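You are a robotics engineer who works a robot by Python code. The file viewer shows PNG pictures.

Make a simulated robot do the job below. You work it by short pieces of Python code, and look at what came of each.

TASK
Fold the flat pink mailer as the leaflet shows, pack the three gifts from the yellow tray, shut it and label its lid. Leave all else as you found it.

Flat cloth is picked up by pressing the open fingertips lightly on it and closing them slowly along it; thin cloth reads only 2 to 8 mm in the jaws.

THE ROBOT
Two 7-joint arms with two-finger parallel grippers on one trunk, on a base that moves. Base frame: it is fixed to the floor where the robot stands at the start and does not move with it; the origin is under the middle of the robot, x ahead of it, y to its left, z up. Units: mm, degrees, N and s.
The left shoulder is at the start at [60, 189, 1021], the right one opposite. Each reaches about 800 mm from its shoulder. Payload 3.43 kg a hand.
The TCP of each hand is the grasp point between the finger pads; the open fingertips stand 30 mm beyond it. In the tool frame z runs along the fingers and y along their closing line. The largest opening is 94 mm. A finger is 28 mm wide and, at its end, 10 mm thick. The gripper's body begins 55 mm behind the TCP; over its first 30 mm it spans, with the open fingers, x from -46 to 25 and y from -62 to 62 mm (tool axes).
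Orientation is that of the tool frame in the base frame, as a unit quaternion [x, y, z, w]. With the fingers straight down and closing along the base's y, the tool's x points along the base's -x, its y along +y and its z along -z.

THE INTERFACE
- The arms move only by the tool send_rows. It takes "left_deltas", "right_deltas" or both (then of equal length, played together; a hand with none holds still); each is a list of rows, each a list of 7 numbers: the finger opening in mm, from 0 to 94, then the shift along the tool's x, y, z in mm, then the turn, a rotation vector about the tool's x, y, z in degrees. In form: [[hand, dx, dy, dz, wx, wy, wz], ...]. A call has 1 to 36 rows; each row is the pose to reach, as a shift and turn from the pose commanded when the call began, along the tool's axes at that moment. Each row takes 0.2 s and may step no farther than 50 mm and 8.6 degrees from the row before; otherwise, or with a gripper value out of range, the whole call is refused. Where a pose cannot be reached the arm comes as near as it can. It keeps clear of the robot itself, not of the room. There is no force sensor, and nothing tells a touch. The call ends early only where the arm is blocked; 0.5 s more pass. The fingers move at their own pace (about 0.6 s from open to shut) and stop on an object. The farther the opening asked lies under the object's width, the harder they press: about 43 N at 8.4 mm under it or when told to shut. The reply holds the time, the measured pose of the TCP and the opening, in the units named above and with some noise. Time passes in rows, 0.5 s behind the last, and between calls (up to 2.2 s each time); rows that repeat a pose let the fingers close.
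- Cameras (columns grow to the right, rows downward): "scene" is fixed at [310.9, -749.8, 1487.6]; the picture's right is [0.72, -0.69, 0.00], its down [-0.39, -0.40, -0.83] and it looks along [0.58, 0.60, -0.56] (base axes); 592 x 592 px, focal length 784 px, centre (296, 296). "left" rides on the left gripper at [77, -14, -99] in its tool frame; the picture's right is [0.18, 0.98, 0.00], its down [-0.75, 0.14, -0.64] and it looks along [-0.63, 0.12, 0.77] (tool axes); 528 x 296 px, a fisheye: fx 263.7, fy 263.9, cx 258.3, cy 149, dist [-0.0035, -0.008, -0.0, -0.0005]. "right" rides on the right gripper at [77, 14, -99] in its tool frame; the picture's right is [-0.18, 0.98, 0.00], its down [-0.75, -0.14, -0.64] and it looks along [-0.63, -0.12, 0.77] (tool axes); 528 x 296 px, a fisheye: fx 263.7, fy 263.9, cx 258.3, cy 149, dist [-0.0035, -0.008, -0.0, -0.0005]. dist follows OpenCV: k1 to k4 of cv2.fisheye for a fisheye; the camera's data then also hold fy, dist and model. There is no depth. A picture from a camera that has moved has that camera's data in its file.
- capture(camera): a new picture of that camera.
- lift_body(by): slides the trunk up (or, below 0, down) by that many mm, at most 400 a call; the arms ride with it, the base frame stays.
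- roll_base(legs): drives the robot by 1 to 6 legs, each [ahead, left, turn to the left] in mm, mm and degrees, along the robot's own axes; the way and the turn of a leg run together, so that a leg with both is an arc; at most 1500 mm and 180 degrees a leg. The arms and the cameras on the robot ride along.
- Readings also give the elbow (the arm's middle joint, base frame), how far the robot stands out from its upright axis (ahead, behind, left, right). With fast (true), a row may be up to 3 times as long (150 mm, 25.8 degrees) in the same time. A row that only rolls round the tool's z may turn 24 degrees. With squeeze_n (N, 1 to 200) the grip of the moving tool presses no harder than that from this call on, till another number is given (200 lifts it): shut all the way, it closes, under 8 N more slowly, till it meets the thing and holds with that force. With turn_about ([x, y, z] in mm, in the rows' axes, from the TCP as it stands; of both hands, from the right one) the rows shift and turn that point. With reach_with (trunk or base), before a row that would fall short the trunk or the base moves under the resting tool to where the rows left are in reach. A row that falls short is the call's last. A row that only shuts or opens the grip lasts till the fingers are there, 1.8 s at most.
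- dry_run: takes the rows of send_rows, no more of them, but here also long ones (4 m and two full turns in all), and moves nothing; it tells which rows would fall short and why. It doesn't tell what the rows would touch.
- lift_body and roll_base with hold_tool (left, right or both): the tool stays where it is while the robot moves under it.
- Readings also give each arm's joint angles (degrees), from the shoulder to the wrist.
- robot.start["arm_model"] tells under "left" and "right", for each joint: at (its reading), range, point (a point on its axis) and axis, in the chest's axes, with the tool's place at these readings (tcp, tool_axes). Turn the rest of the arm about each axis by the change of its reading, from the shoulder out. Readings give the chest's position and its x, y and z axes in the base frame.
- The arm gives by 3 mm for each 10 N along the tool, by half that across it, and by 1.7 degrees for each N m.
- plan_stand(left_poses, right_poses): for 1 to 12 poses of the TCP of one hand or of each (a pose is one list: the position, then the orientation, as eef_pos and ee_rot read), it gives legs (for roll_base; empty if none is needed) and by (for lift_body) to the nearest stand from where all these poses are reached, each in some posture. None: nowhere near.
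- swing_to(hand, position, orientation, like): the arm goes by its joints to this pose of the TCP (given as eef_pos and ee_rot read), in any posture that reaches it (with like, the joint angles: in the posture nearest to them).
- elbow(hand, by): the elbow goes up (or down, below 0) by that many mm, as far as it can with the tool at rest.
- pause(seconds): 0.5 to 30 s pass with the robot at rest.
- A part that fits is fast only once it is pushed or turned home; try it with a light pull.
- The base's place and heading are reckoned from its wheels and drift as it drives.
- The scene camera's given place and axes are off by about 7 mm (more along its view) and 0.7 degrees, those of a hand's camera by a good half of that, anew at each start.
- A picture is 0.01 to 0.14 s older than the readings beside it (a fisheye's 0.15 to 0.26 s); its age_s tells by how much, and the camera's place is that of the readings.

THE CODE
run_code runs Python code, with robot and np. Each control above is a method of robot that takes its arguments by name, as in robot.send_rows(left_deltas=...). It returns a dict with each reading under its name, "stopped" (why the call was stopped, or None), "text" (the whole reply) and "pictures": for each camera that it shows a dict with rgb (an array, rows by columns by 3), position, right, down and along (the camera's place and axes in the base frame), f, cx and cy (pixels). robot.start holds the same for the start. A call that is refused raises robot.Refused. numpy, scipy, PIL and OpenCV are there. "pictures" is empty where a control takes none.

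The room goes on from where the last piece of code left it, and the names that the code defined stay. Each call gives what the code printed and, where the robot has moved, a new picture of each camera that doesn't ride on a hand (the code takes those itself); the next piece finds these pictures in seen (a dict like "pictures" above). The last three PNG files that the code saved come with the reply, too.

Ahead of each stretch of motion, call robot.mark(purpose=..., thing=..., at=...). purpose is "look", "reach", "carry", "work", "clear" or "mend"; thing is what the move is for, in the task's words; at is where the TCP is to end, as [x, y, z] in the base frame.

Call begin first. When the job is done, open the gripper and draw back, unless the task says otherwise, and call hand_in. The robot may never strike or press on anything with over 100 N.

Request:
begin()

```text
The code runs in /workdir/runs/start0.
time: 0.0
left_eef_pos: [396.4, 118.1, 953.8]
left_ee_rot: [0.0, 1.0, 0.0, -0.001]
left_width: 94.0
left_joint angles: [-11.9, 7.2, 16.5, 107.1, 0.0, 49.3, 11.9]
left_elbow: [169.8, 161.3, 1309.0]
right_eef_pos: [321.9, -138.0, 1000.6]
right_ee_rot: [0.001, 1.0, -0.001, 0.0]
right_width: 94.1
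right_joint angles: [-11.1, -7.7, 11.9, 121.0, 0.0, 54.8, 11.1]
right_elbow: [83.7, -184.4, 1334.1]
trunk travel left (down, up): [-593.0, 397.0]
robot x, y, heading: [1.1, 1.9, 0.1]
stands out: [444.0, 230.0, 266.0, 266.0]
chest position: [0.8, -0.0, 1020.2]
chest axes: [[1.0, 0.0, -0.0009], [0.0, 1.0, 0.0001], [0.0009, -0.0001, 1.0]]
at 0 s; pictures: scene
```

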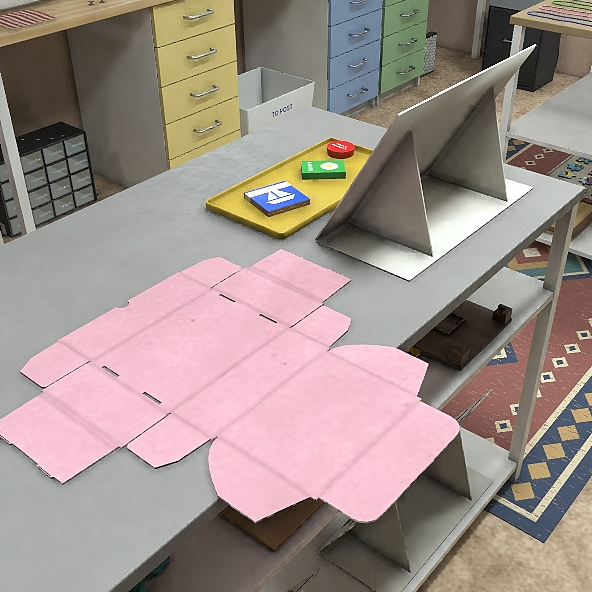

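```python
from PIL import Image
import json
print(robot.start.keys())
for k,v in robot.start.items():
    if k not in('pictures',): print(k, v if k!='text' else '')
for c in ['left','right','scene']:
    r=robot.capture(camera=c)
    p=r['pictures'][c]
    print(c,{k:v for k,v in p.items() if k!='rgb'})
    im=Image.fromarray(p['rgb']); im=im.resize((im.width*2,im.height*2),Image.LANCZOS); im.save(f'{c}.png')
```

```text
dict_keys(['stopped', 'text', 'time', 'left_eef_pos', 'left_ee_rot', 'left_width', 'left_joint angles', 'left_elbow', 'right_eef_pos', 'right_ee_rot', 'right_width', 'right_joint angles', 'right_elbow', 'trunk travel left (down, up)', 'robot x, y, heading', 'stands out', 'chest position', 'chest axes', 'pictures', 'arm_model'])
stopped None
text 
time 0.0
left_eef_pos [396.4, 118.1, 953.8]
left_ee_rot [0.0, 1.0, 0.0, -0.001]
left_width 94.0
left_joint angles [-11.9, 7.2, 16.5, 107.1, 0.0, 49.3, 11.9]
left_elbow [169.8, 161.3, 1309.0]
right_eef_pos [321.9, -138.0, 1000.6]
right_ee_rot [0.001, 1.0, -0.001, 0.0]
right_width 94.1
right_joint angles [-11.1, -7.7, 11.9, 121.0, 0.0, 54.8, 11.1]
right_elbow [83.7, -184.4, 1334.1]
trunk travel left (down, up) [-593.0, 397.0]
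robot x, y, heading [1.1, 1.9, 0.1]
stands out [444.0, 230.0, 266.0, 266.0]
chest position [0.8, -0.0, 1020.2]
chest axes [[1.0, 0.0, -0.0009], [0.0, 1.0, 0.0001], [0.0009, -0.0001, 1.0]]
arm_model {'left': {'at': [-11.85, 7.17, 16.47, 107.09, -0.01, 49.27, 11.85], 'range': [[-129.0, 129.0], [-18.0, 155.0], [-26.0, 95.0], [2.0, 147.0], [-164.0, 164.0], [-115.0, 55.0], [-172.0, 172.0]], 'point': [[59.2, 188.9, -99.6], [59.1, 188.9, 0.4], [78.4, 184.8, 158.0], [171.7, 165.3, 289.6], [258.0, 147.1, 259.5], [394.5, 118.5, 139.5], [394.6, 118.5, 69.5]], 'axis': [[-0.0009, 0.0001, 1.0], [0.2054, 0.9787, 0.0001], [0.2054, 0.9787, 0.0001], [0.2054, 0.9787, 0.0001], [-0.7421, 0.1557, 0.6519], [0.2054, 0.9787, 0.0002], [-0.0007, 0.0, 1.0]], 'slides': [False, False, False, False, False, False, False], 'tcp': [394.7, 118.5, -65.5], 'tool_axes': [[-1.0, 0.0, -0.0007], [0.0, 1.0, 0.0], [0.0007, 0.0, -1.0]]}, 'right': {'at': [-11.11, -7.69, 11.89, 121.03, -0.01, 54.78, 11.11], 'range': [[-129.0, 129.0], [-18.0, 155.0], [-26.0, 95.0], [2.0, 147.0], [-164.0, 164.0], [-115.0, 55.0], [-172.0, 172.0]], 'point': [[59.2, -188.8, -99.5], [59.1, -188.8, 0.5], [38.1, -192.8, 157.8], [83.4, -183.9, 313.6], [172.4, -166.4, 292.1], [319.9, -137.5, 186.1], [320.0, -137.5, 116.1]], 'axis': [[0.0009, -0.0001, -1.0], [-0.1927, 0.9813, -0.0002], [-0.1927, 0.9813, -0.0002], [-0.1927, 0.9813, -0.0002], [0.8021, 0.1574, -0.5762], [-0.1927, 0.9812, -0.0003], [0.0008, -0.0002, -1.0]], 'slides': [False, False, False, False, False, False, False], 'tcp': [320.1, -137.5, -18.9], 'tool_axes': [[-1.0, 0.0, -0.0008], [0.0, 1.0, -0.0002], [0.0008, -0.0002, -1.0]]}}
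left {'position': array([ 319.2,  103.8, 1053.2]), 'right': array([-1.857e-01,  9.826e-01,  4.000e-04]), 'down': array([0.7534, 0.1421, 0.642 ]), 'along': array([ 0.6308,  0.1195, -0.7667]), 'f': 263.7, 'cx': 258.3, 'cy': 149.0, 'fy': 263.9, 'dist': array([-0.0035, -0.008 , -0.    , -0.0005]), 'model': 'fisheye', 'age_s': 0.171}
right {'position': array([ 244.3, -122.3, 1100.9]), 'right': array([ 1.837e-01,  9.830e-01, -6.000e-04]), 'down': array([ 0.7553, -0.1407,  0.6401]), 'along': array([ 0.6291, -0.1179, -0.7683]), 'f': 263.7, 'cx': 258.3, 'cy': 149.0, 'fy': 263.9, 'dist': array([-0.0035, -0.008 , -0.    , -0.0005]), 'model': 'fisheye', 'age_s': 0.2}
scene {'position': array([ 310.9, -749.8, 1487.6]), 'right': array([ 0.7196, -0.6944,  0.    ]), 'down': array([-0.3873, -0.4014, -0.83  ]), 'along': array([ 0.5763,  0.5973, -0.5578]), 'f': 784.3, 'cx': 296.0, 'cy': 296.0, 'age_s': 0.088}
at 0 s; pictures: left.png, right.png, scene.png
```

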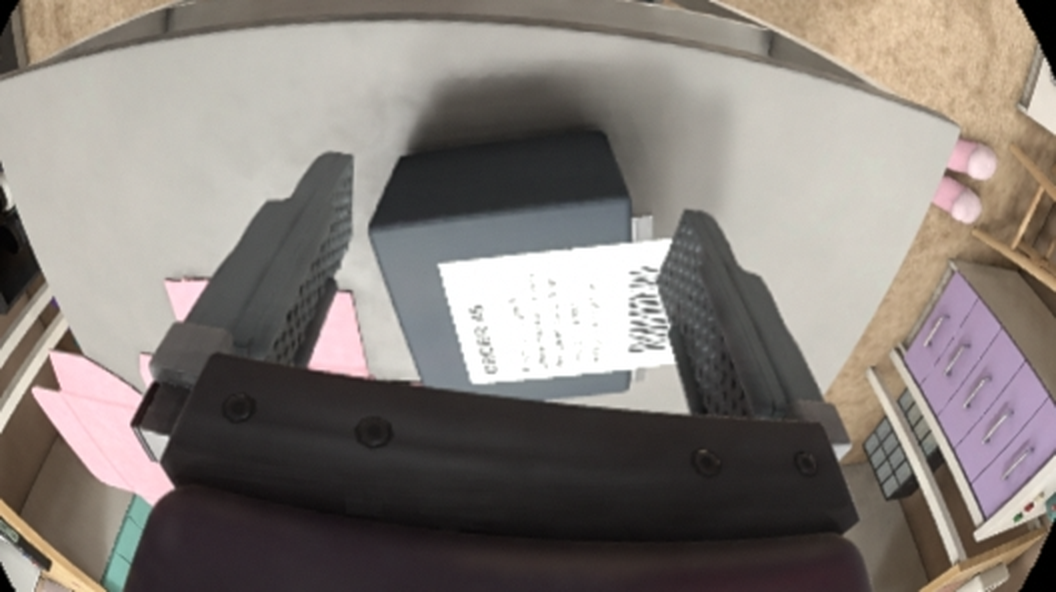

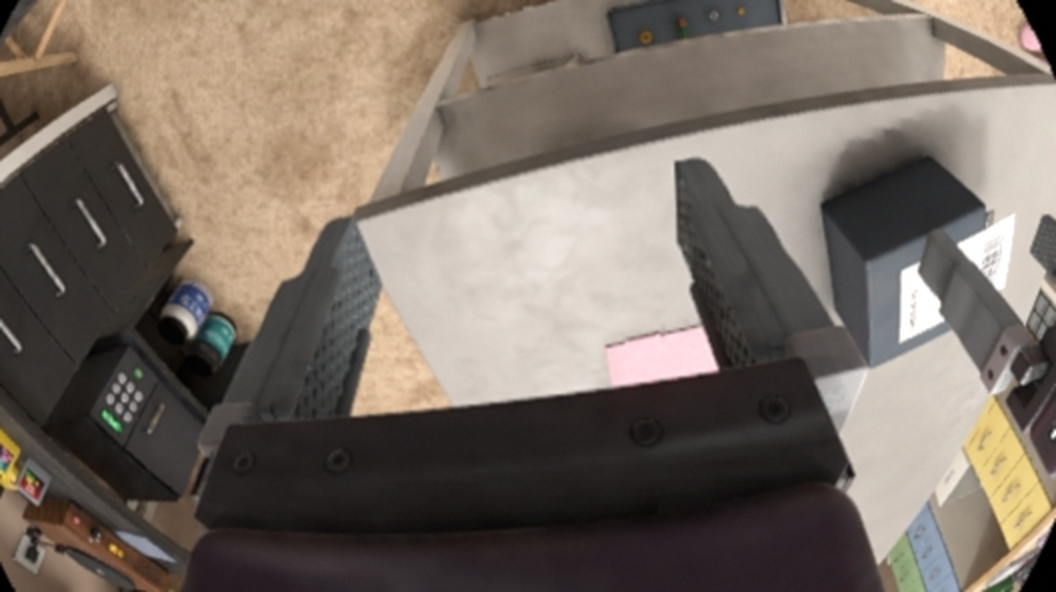

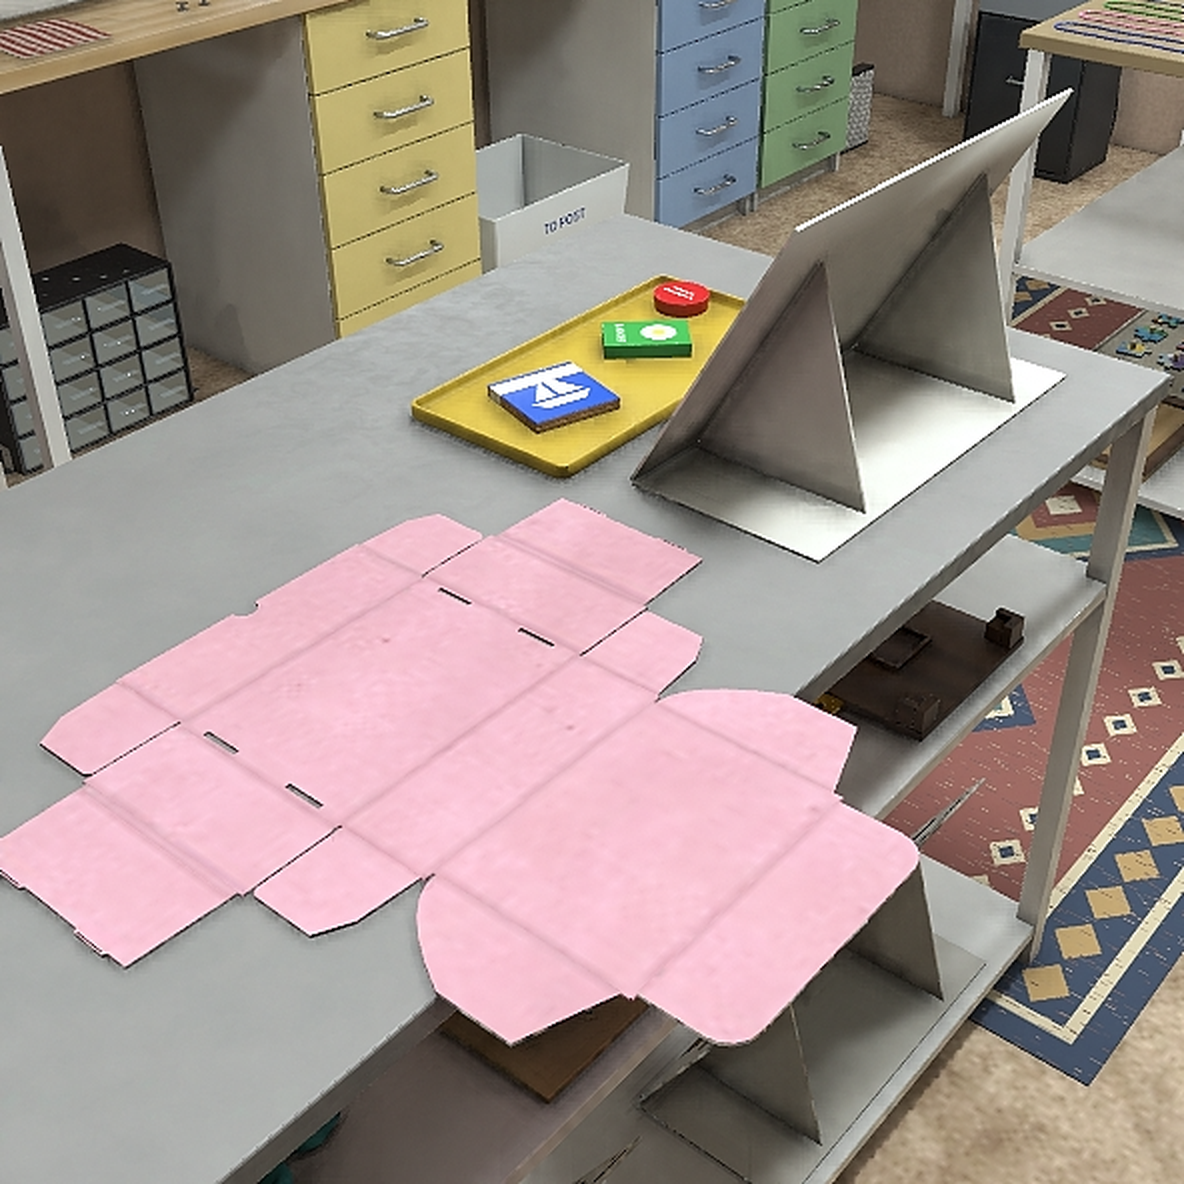

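```python
import cv2
from scipy.spatial.transform import Rotation as Rot
def ray(p,u,v):
    if p.get('model')=='fisheye':
        x=(u-p['cx'])/p['f']; y=(v-p['cy'])/p['fy']
        td=np.hypot(x,y); th=td; k=p['dist']
        for _ in range(20):
            t2=th*th
            th=td/(1+k[0]*t2+k[1]*t2**2+k[2]*t2**3+k[3]*t2**4)
        if td<1e-9: d=np.array([0,0,1.])
        else: d=np.array([np.sin(th)*x/td,np.sin(th)*y/td,np.cos(th)])
    else:
        d=np.array([(u-p['cx'])/p['f'],(v-p['cy'])/p['f'],1.]); d/=np.linalg.norm(d)
    return np.array(p['position'],float), d[0]*np.array(p['right'])+d[1]*np.array(p['down'])+d[2]*np.array(p['along'])
def proj(p,X):
    X=np.atleast_2d(np.array(X,float))-p['position']
    x=X@p['right']; y=X@p['down']; z=X@p['along']
    if p.get('model')=='fisheye':
        r=np.hypot(x,y)+1e-12; th=np.arctan2(r,z); k=p['dist']; t2=th*th
        td=th*(1+k[0]*t2+k[1]*t2**2+k[2]*t2**3+k[3]*t2**4)
        return np.c_[p['cx']+p['f']*td*x/r, p['cy']+p['fy']*td*y/r]
    return np.c_[p['cx']+p['f']*x/z,p['cy']+p['f']*y/z]
def onz(p,u,v,z):
    o,d=ray(p,u,v); return o+d*(z-o[2])/d[2]
def tri(*obs):
    A=np.zeros((3,3)); b=np.zeros(3); rs=[]
    for p,u,v in obs:
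        o,d=ray(p,u,v); M=np.eye(3)-np.outer(d,d); A+=M; b+=M@o; rs.append((o,M))
    X=np.linalg.solve(A,b)
    return X,[round(float(np.linalg.norm(M@(X-o))),1) for o,M in rs]
def cap(c): return robot.capture(camera=c)['pictures'][c]
def avgcap(c,n=6):
    ps=[cap(c) for _ in range(n)]
    p=dict(ps[-1]); p['rgb']=np.mean([q['rgb'].astype(float) for q in ps],0).round().astype(np.uint8); return p
def save(p,name,s=2,box=None):
    im=Image.fromarray(p['rgb'] if isinstance(p,dict) else p)
    if box: im=im.crop(box)
    im.resize((int(im.width*s),int(im.height*s)),Image.BICUBIC).save(name)
np.set_printoptions(precision=1,suppress=True)
S0=avgcap('scene'); L0=avgcap('left'); R0=avgcap('right')
print(tri((S0,127/2,967/2),(R0,607/2,345/2),(L0,165/2,279/2)))
print(tri((R0,607/2,345/2),(L0,165/2,279/2)))
for z in (740,760,780,800):
    print(z,onz(R0,357/2,219/2,z),onz(L0,959/2,124/2,z),onz(S0,1170/2,376/2,z),onz(S0,630/2,214/2,z))
save(S0,'s.png',4,(0,230,300,500)); save(L0,'l.png',3)
```

```text
(array([ 556. , -106.3,  799.5]), [0.9, 2.0, 1.5])
(array([ 553.5, -105.5,  801.5]), [1.4, 1.4])
740 [ 433.  -290.9  740. ] [335.3 463.7 740. ] [1819.2  -81.1  740. ] [1746.5  665.2  740. ]
760 [ 422.5 -281.6  760. ] [334.3 440.7 760. ] [1778.9  -99.   760. ] [1708.1  627.4  760. ]
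780 [ 412.1 -272.2  780. ] [333.3 417.7 780. ] [1738.5 -116.9  780. ] [1669.7  589.5  780. ]
800 [ 401.6 -262.9  800. ] [332.3 394.8 800. ] [1698.2 -134.8  800. ] [1631.3  551.7  800. ]
at 0 s; pictures: s.png, l.png
```

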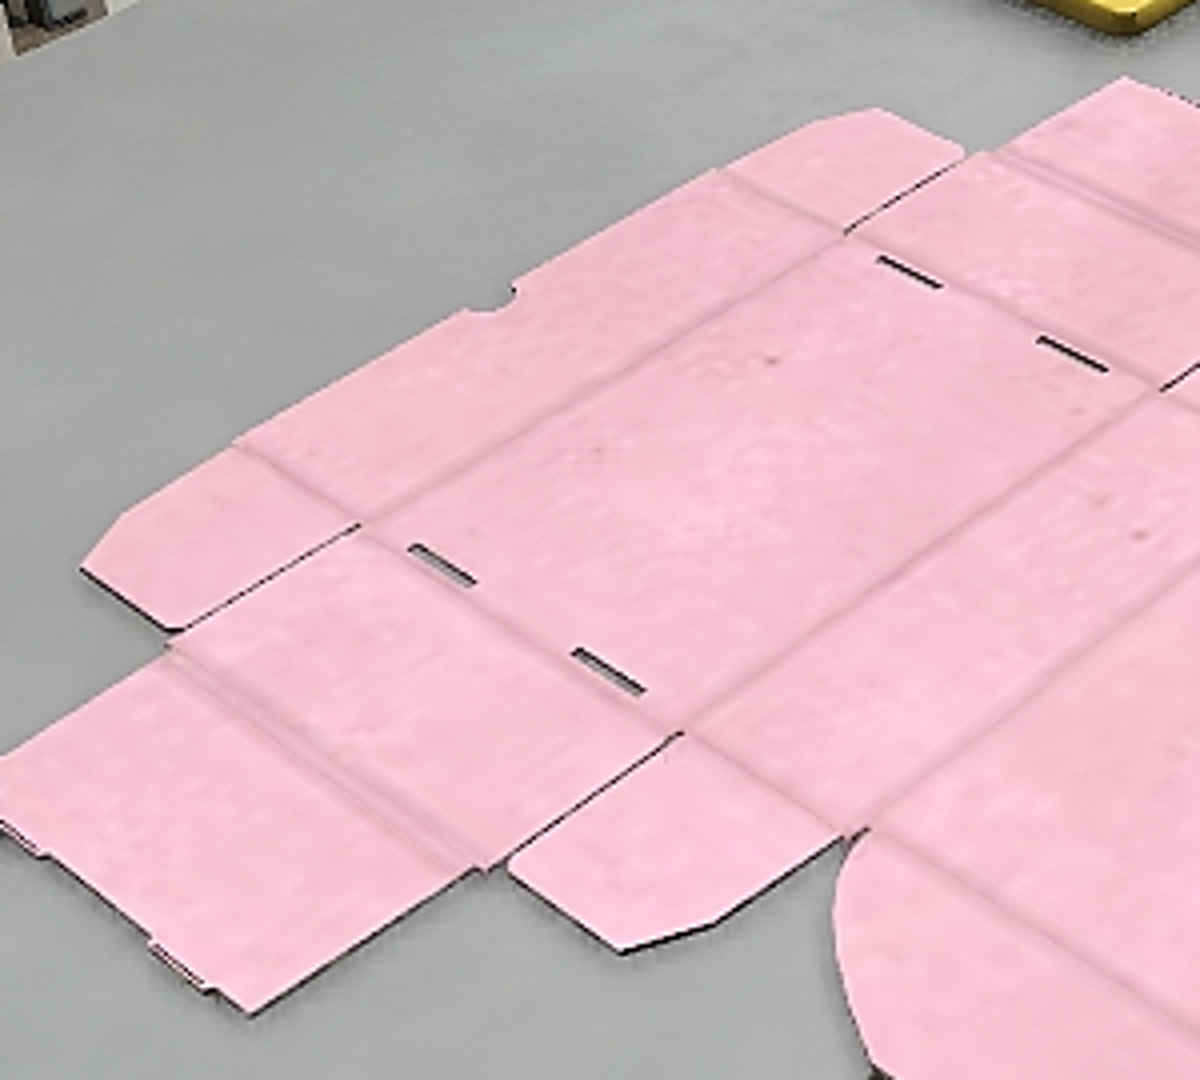

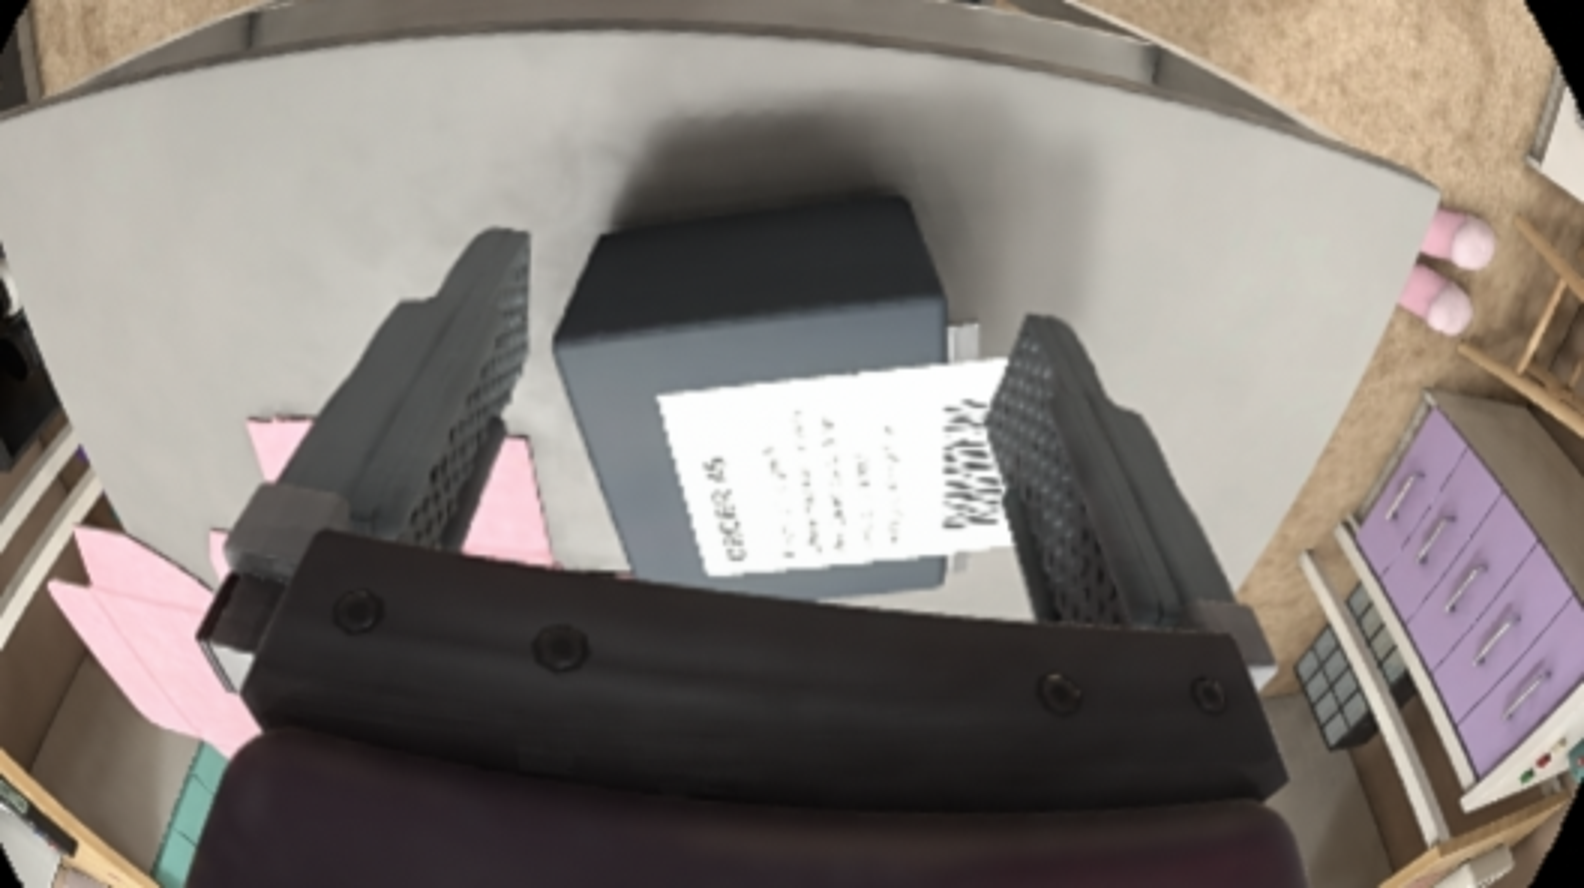

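```python
def ortho(p,z,x0,x1,y0,y1,res=1.0,T=None,grid=50,name=None):
    # picture: columns = +x, rows = -y ; T maps local->base
    xs=np.arange(x0,x1,res); ys=np.arange(y1,y0,-res)
    X,Y=np.meshgrid(xs,ys); P=np.c_[X.ravel(),Y.ravel(),np.full(X.size,z)]
    if T is not None: P=P@T[:3,:3].T+T[:3,3]
    uv=proj(p,P).astype(np.float32)
    im=cv2.remap(p['rgb'],uv[:,0].reshape(X.shape),uv[:,1].reshape(X.shape),cv2.INTER_CUBIC)
    im=np.ascontiguousarray(im)
    if grid:
        for gx in range(int(np.ceil(x0/grid))*grid,int(x1),grid):
            c=int(round((gx-x0)/res)); cv2.putText(im,str(gx),(c+2,12),0,0.4,(0,0,255),1)
            for gy in range(int(np.ceil(y0/grid))*grid,int(y1),grid):
                r=int(round((y1-gy)/res)); cv2.drawMarker(im,(c,r),(0,0,255),cv2.MARKER_CROSS,6,1)
        for gy in range(int(np.ceil(y0/grid))*grid,int(y1),grid):
            r=int(round((y1-gy)/res)); cv2.putText(im,str(gy),(2,r-2),0,0.4,(0,0,255),1)
    if name: Image.fromarray(im).save(name)
    return im
S0=avgcap('scene',12)
ortho(S0,801,300,1750,-500,600,1.0,grid=100,name='o1.png')
ortho(S0,801,500,1200,-450,220,0.5,name='o2.png');
```

```text
at 0 s; pictures: o1.png, o2.png
```

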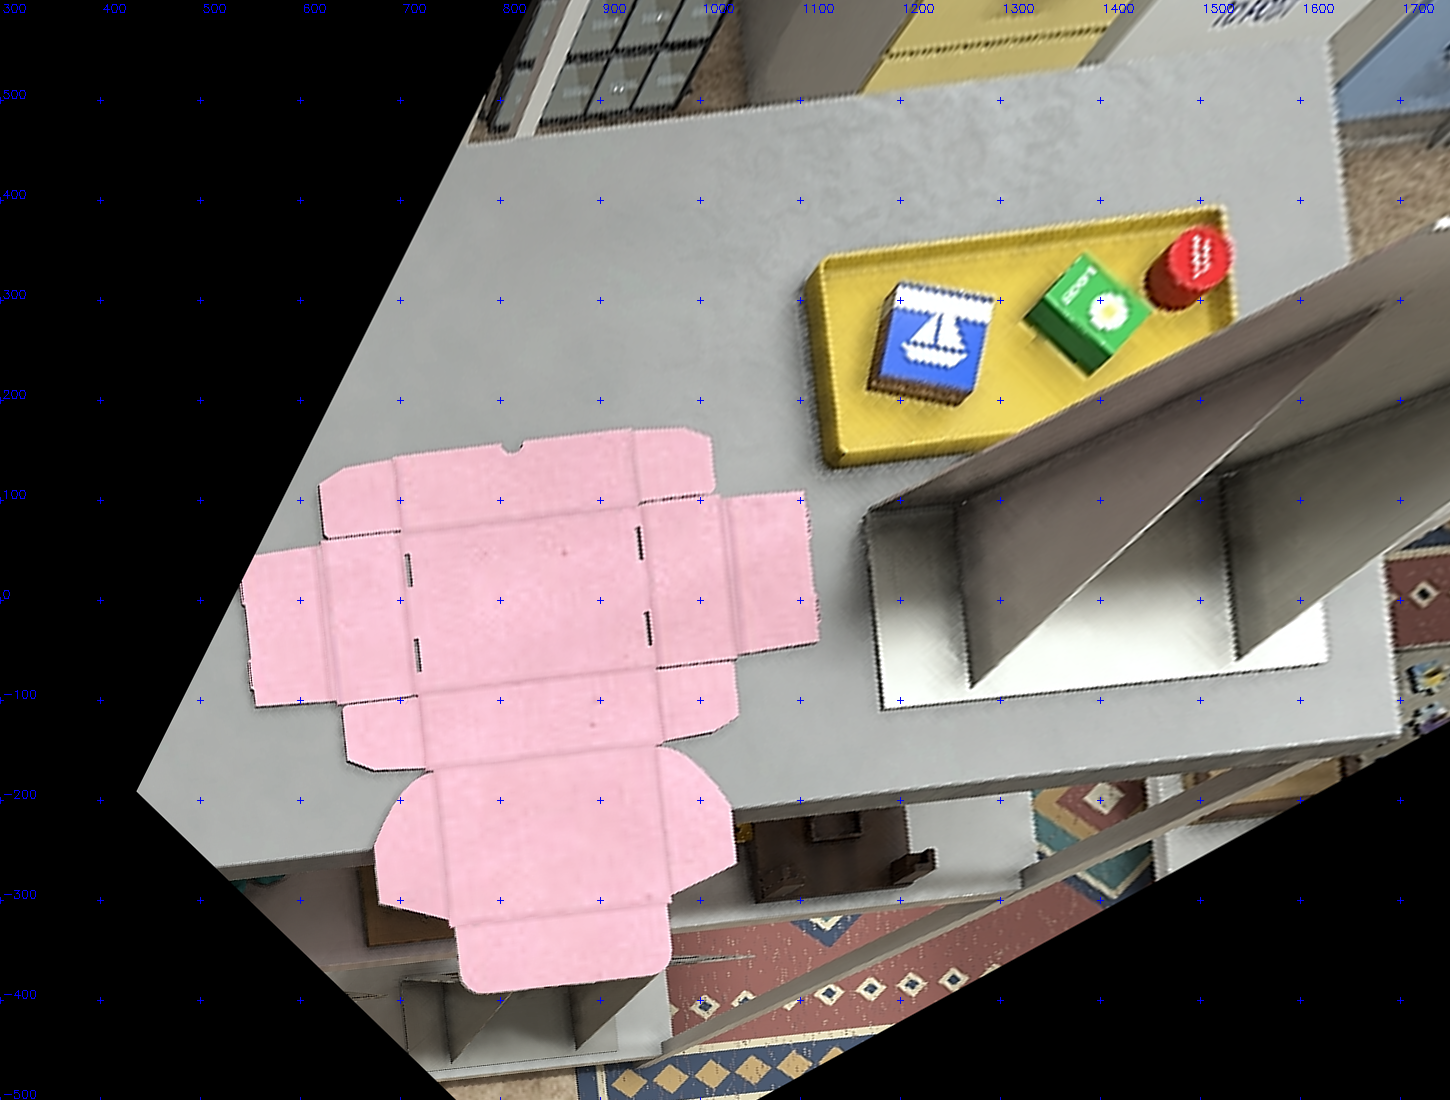

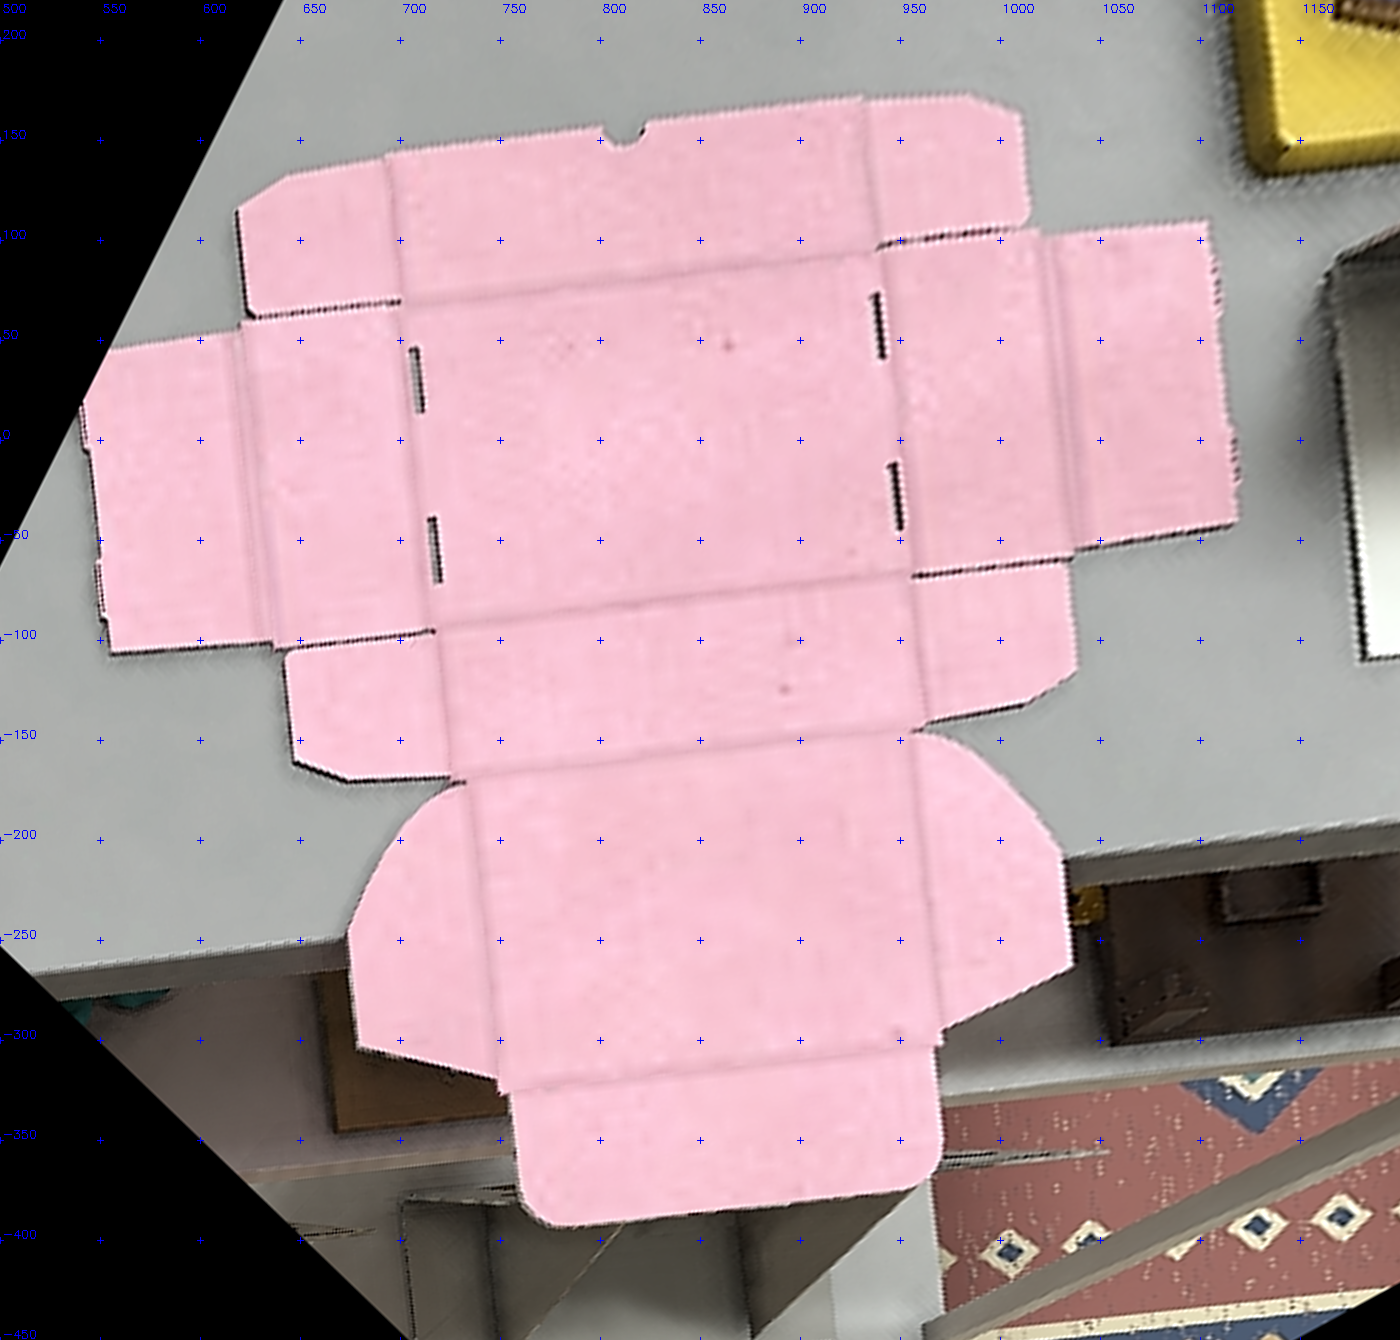

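```python
ortho(S0,0,0,4000,-500,3000,4.0,grid=500,name='o1.png')
ortho(L0,0,-800,2400,-500,2500,4.0,grid=200,name='o2.png')
save(L0,'l.png',6,(380,0,528,296))
for uv in [(95,200),(20,238),(337,113),(380,100),(420,82),(130,186),(165,175)]:
    print(uv,onz(S0,*uv,0))
print(robot.plan_stand(left_poses=[[1000,50,850,0,1,0,0]],right_poses=[[700,0,850,0,1,0,0]]))
```

```text
(95, 200) [1743.3 1938.4    0. ]
(20, 238) [1364.9 1861.3    0. ]
(337, 113) [3188.1 1924.7    0. ]
(380, 100) [3495.8 1896.3    0. ]
(420, 82) [3883.6 1930.8    0. ]
(130, 186) [1922.9 1948.3    0. ]
(165, 175) [2096.6 1933.6    0. ]
{'stopped': None, 'text': 'legs: None\nby: None', 'legs': None, 'by': None, 'pictures': {}}
at 0 s; pictures: scene, o1.png, o2.png, l.png
```

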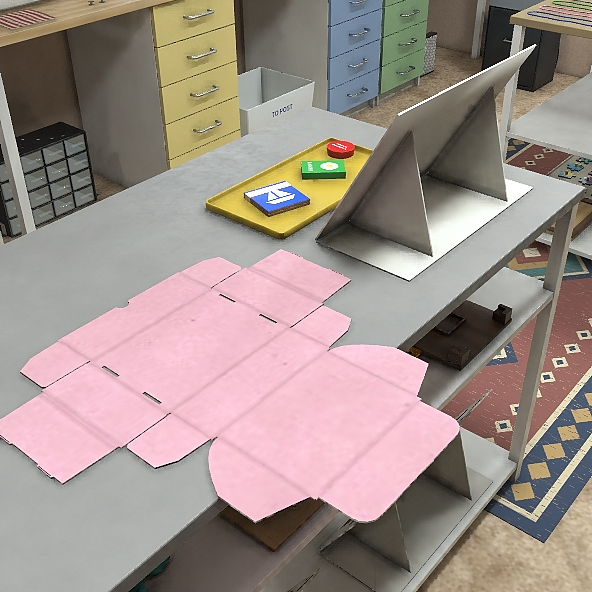

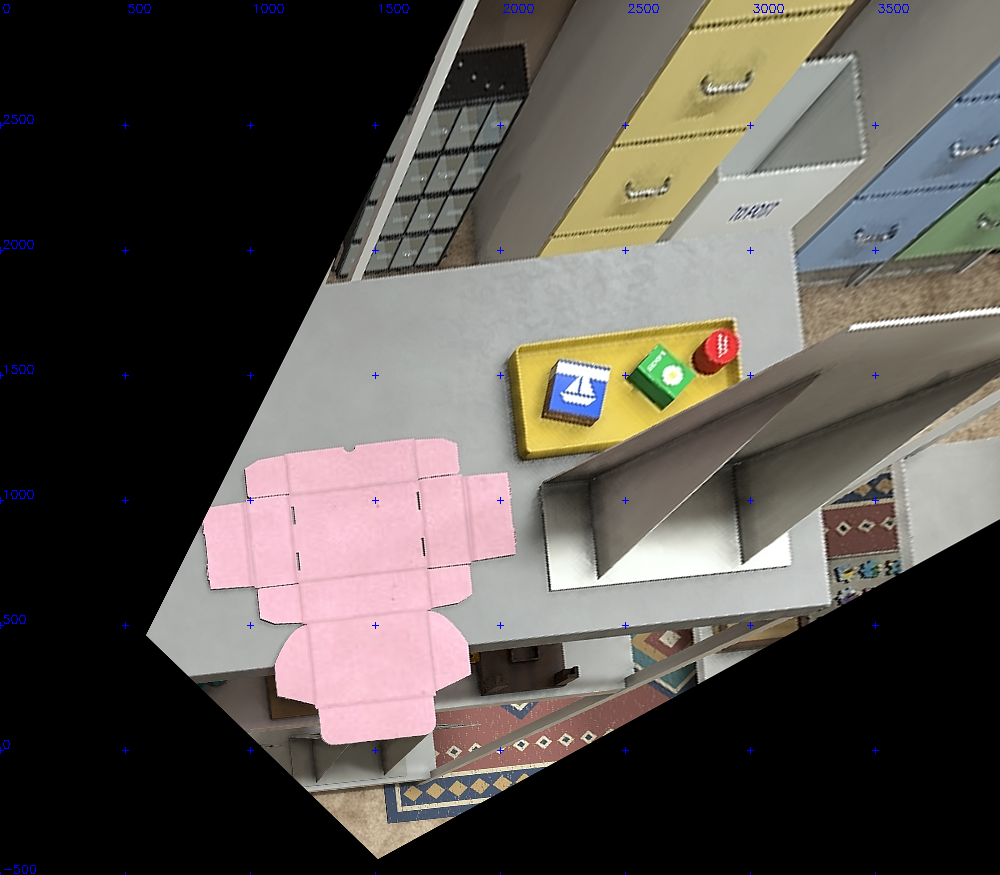

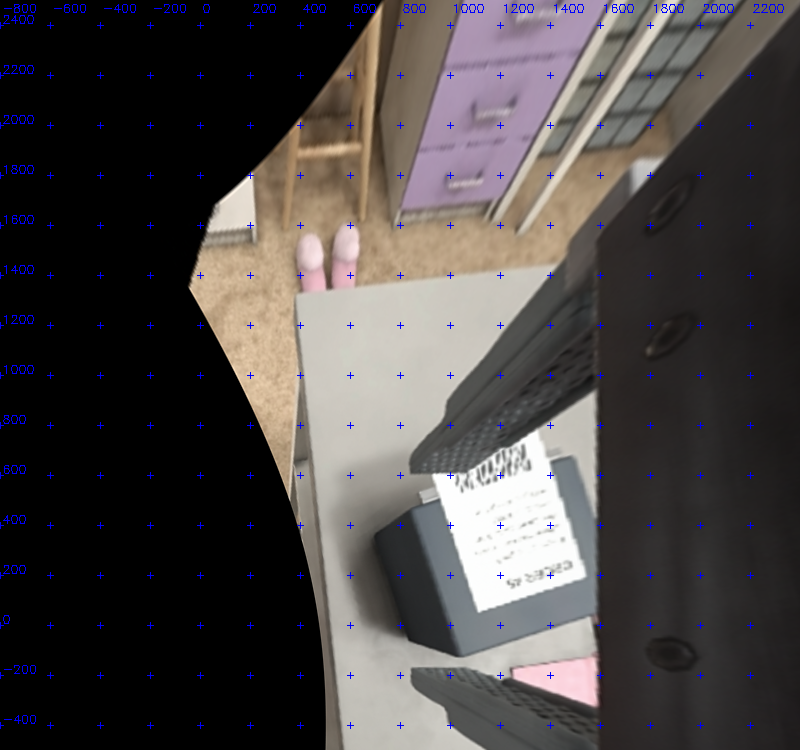

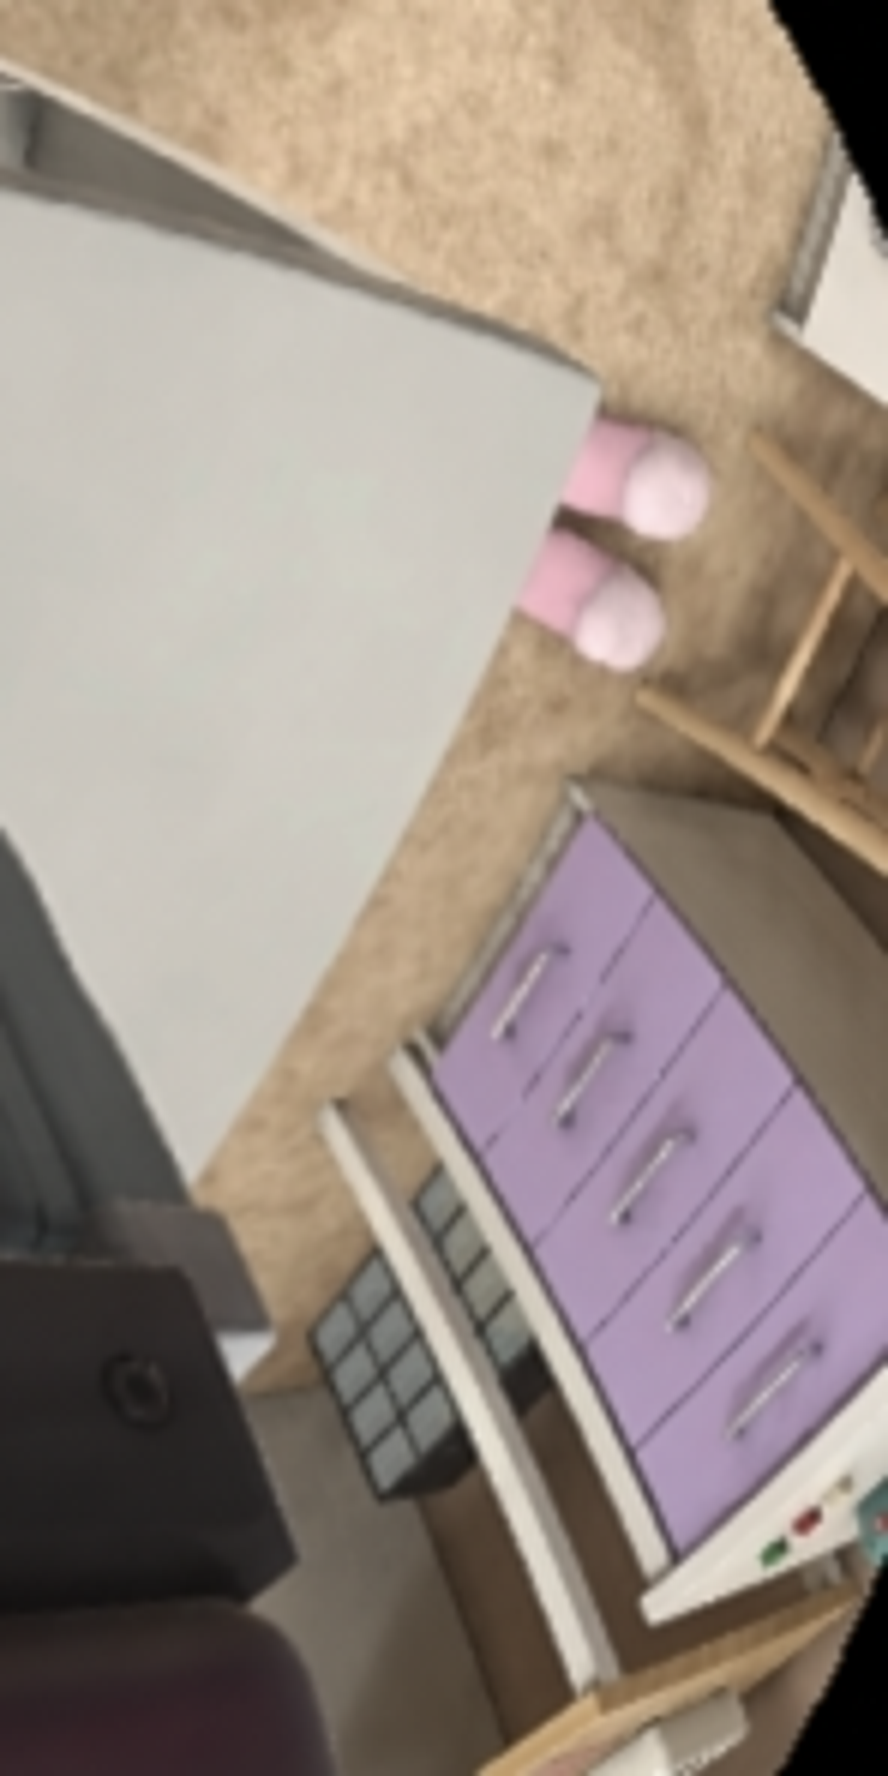

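```python
AM=robot.start['arm_model']
def fk(hand,q,full=False):
    m=AM[hand]; T=np.eye(4); pts=[]; axs=[]
    for i in range(7):
        a=np.array(m['axis'][i]); a=a/np.linalg.norm(a); p=np.array(m['point'][i])
        pts.append(T[:3,:3]@p+T[:3,3]); axs.append(T[:3,:3]@a)
        R=Rot.from_rotvec(a*np.radians(q[i]-m['at'][i])).as_matrix()
        Ti=np.eye(4); Ti[:3,:3]=R; Ti[:3,3]=p-R@p; T=T@Ti
    P=T[:3,:3]@np.array(m['tcp'])+T[:3,3]; R=T[:3,:3]@np.array(m['tool_axes']).T
    return (P,R,np.array(pts),np.array(axs)) if full else (P,R)
print(fk('left',[0,0,0,0,0,0,0],True))
print(fk('right',[0,0,0,0,0,0,0],True))
# dispenser
for nm,l,r in [('top near-right',(555/3,345/3),(822/2,205/2)),('top near-left',(945/3,295/3),(985/2,208/2)),('bot near-left',(905/3,198/3),(932/2,157/2)),('label c1',(658/3,397/3),(900/2,269/2)),('label c2',(708/3,576/3),(900/2,341/2))]:
    print(nm,tri((L0,*l),(R0,*r)))
save(R0,'r.png',8,(390,50,528,220))
```

```text
(array([ 58.6, 189. , 793.5]), array([[ 1.,  0., -0.],
       [-0.,  1.,  0.],
       [ 0., -0.,  1.]]), array([[ 59.2, 188.9, -99.6],
       [ 59.1, 188.9,   0.4],
       [ 59. , 188.9, 159.2],
       [ 93.6, 189. , 318. ],
       [ 58.8, 188.9, 404.5],
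       [ 58.8, 189. , 588.5],
       [ 58.7, 189. , 658.5]]), array([[-0.,  0.,  1.],
       [ 0.,  1., -0.],
       [ 0.,  1., -0.],
       [ 0.,  1., -0.],
       [ 0., -0., -1.],
       [ 0.,  1., -0.],
       [ 0., -0., -1.]]))
(array([  58.5, -188.7,  793.4]), array([[ 1., -0., -0.],
       [ 0.,  1., -0.],
       [ 0.,  0.,  1.]]), array([[  59.2, -188.8,  -99.5],
       [  59.1, -188.8,    0.5],
       [  59. , -188.7,  159.2],
       [  93.6, -188.7,  318. ],
       [  58.8, -188.7,  404.5],
       [  58.7, -188.7,  588.4],
       [  58.6, -188.7,  658.4]]), array([[ 0., -0., -1.],
       [ 0.,  1., -0.],
       [ 0.,  1., -0.],
       [ 0.,  1., -0.],
       [-0.,  0.,  1.],
       [-0.,  1.,  0.],
       [-0., -0.,  1.]]))
top near-right (array([451.2,  57.4, 825.8]), [19.6, 19.6])
top near-left (array([411. , 166.8, 870.8]), [1.7, 1.7])
bot near-left (array([409.2, 165.7, 803.2]), [0.2, 0.2])
label c1 (array([455. ,  95.9, 871.8]), [1.0, 1.0])
label c2 (array([526. , 119.8, 874.3]), [1.2, 1.2])
at 0 s; pictures: r.png
```

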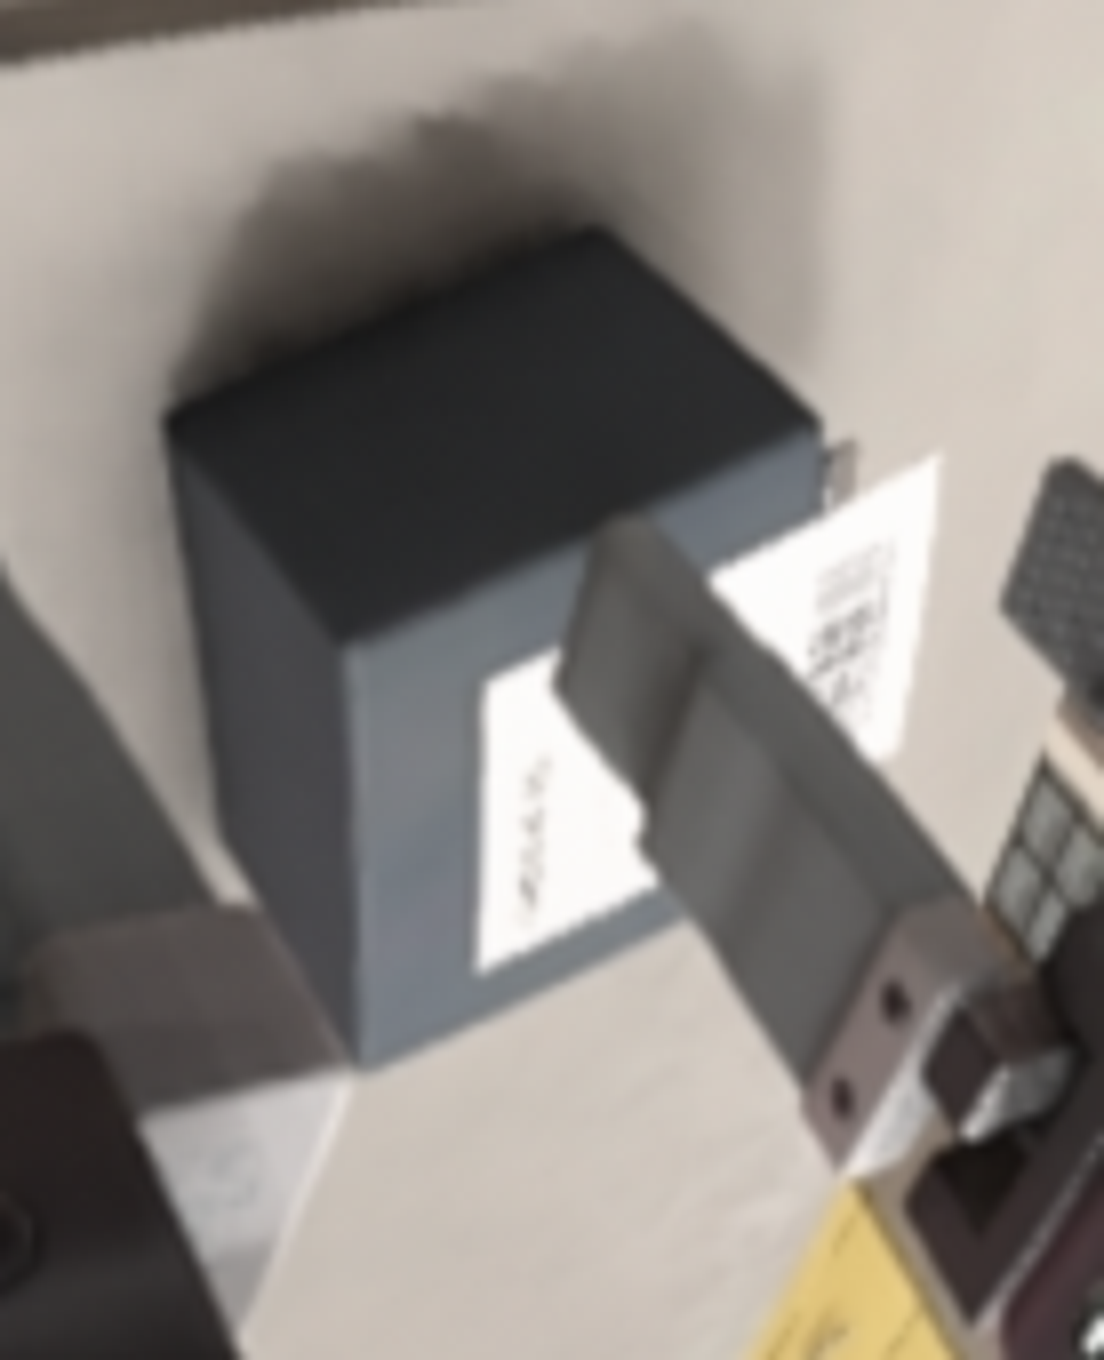

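```python
def show(r):
    print({k:v for k,v in r.items() if k not in('pictures','text','chest axes')})
robot.mark(purpose='reach',thing='pink mailer (drive to the long side of the table)',at=[396,900,954])
r=robot.roll_base(legs=[[0,780,0]]); show(r)
L1=avgcap('left',3);R1=avgcap('right',3); save(L1,'l.png',2); save(R1,'r.png',2)
```

```text
{'stopped': None, 'time': 4.0, 'left_eef_pos': [407.7, 856.1, 953.2], 'left_ee_rot': [0.015, 1.0, -0.002, -0.001], 'left_width': 94.0, 'left_joint angles': [-11.8, 7.2, 16.5, 107.0, 0.0, 49.3, 11.8], 'left_elbow': [183.0, 908.1, 1312.2], 'right_eef_pos': [325.5, 602.0, 1000.6], 'right_ee_rot': [0.014, 1.0, -0.001, -0.001], 'right_width': 94.1, 'right_joint angles': [-11.2, -7.6, 11.9, 120.9, 0.0, 54.9, 11.2], 'right_elbow': [88.6, 561.5, 1334.3], 'trunk travel left (down, up)': [-593.0, 397.0], 'robot x, y, heading': [9.7, 748.6, -1.7], 'stands out': [444.0, 230.0, 268.0, 264.0], 'chest position': [8.3, 750.5, 1020.0]}
at 4 s; pictures: scene, l.png, r.png
```

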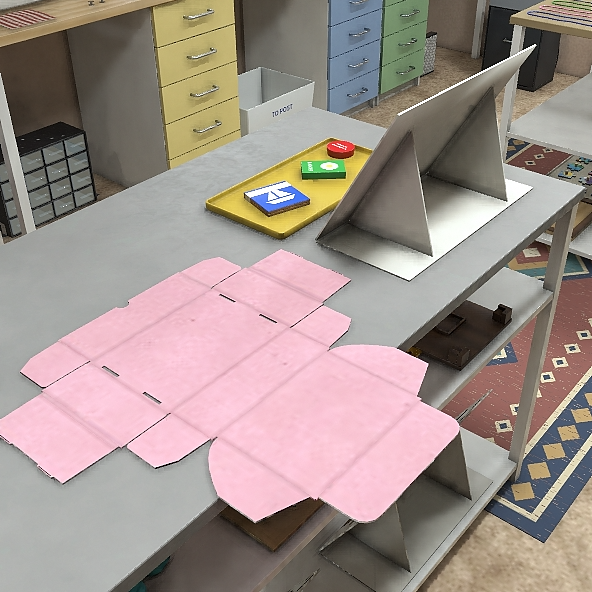

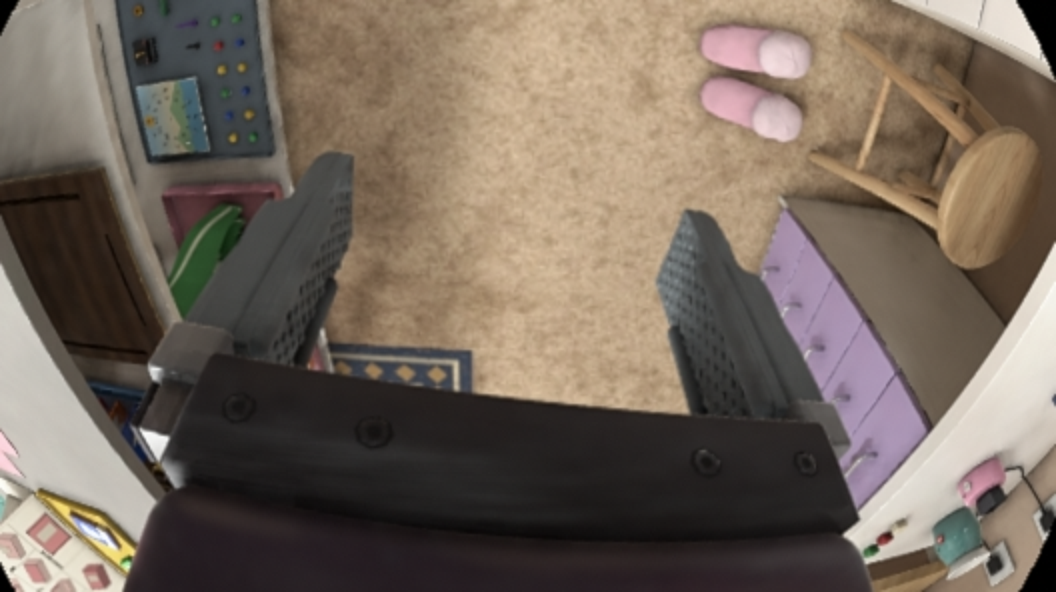

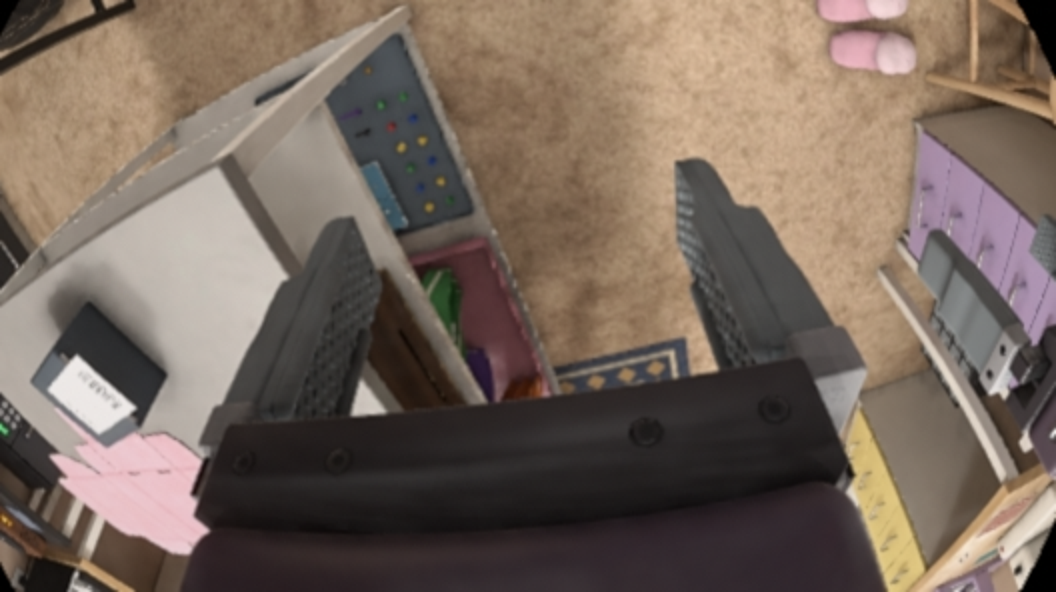

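```python
print(onz(R1,218/2,160/2,800), onz(L1,700/2,45/2,10),onz(L1,700/2,97/2,10), onz(R1,830/2,48/2,10), onz(L1,472/2,350/2,0),onz(R1,406/2,8/2,0))
ortho(R1,801,200,1300,-400,700,1.0,grid=100,name='o1.png');
save(L1,'l.png',8,(0,200,110,296))
```

```text
[331.2 389.3 800. ] [ 476.9 1241.4   10. ] [ 587.3 1274.8   10. ] [ 569.2 1273.5   10. ] [1411.7  885.6    0. ] [350.1 363.9   0. ]
at 4 s; pictures: o1.png, l.png
```

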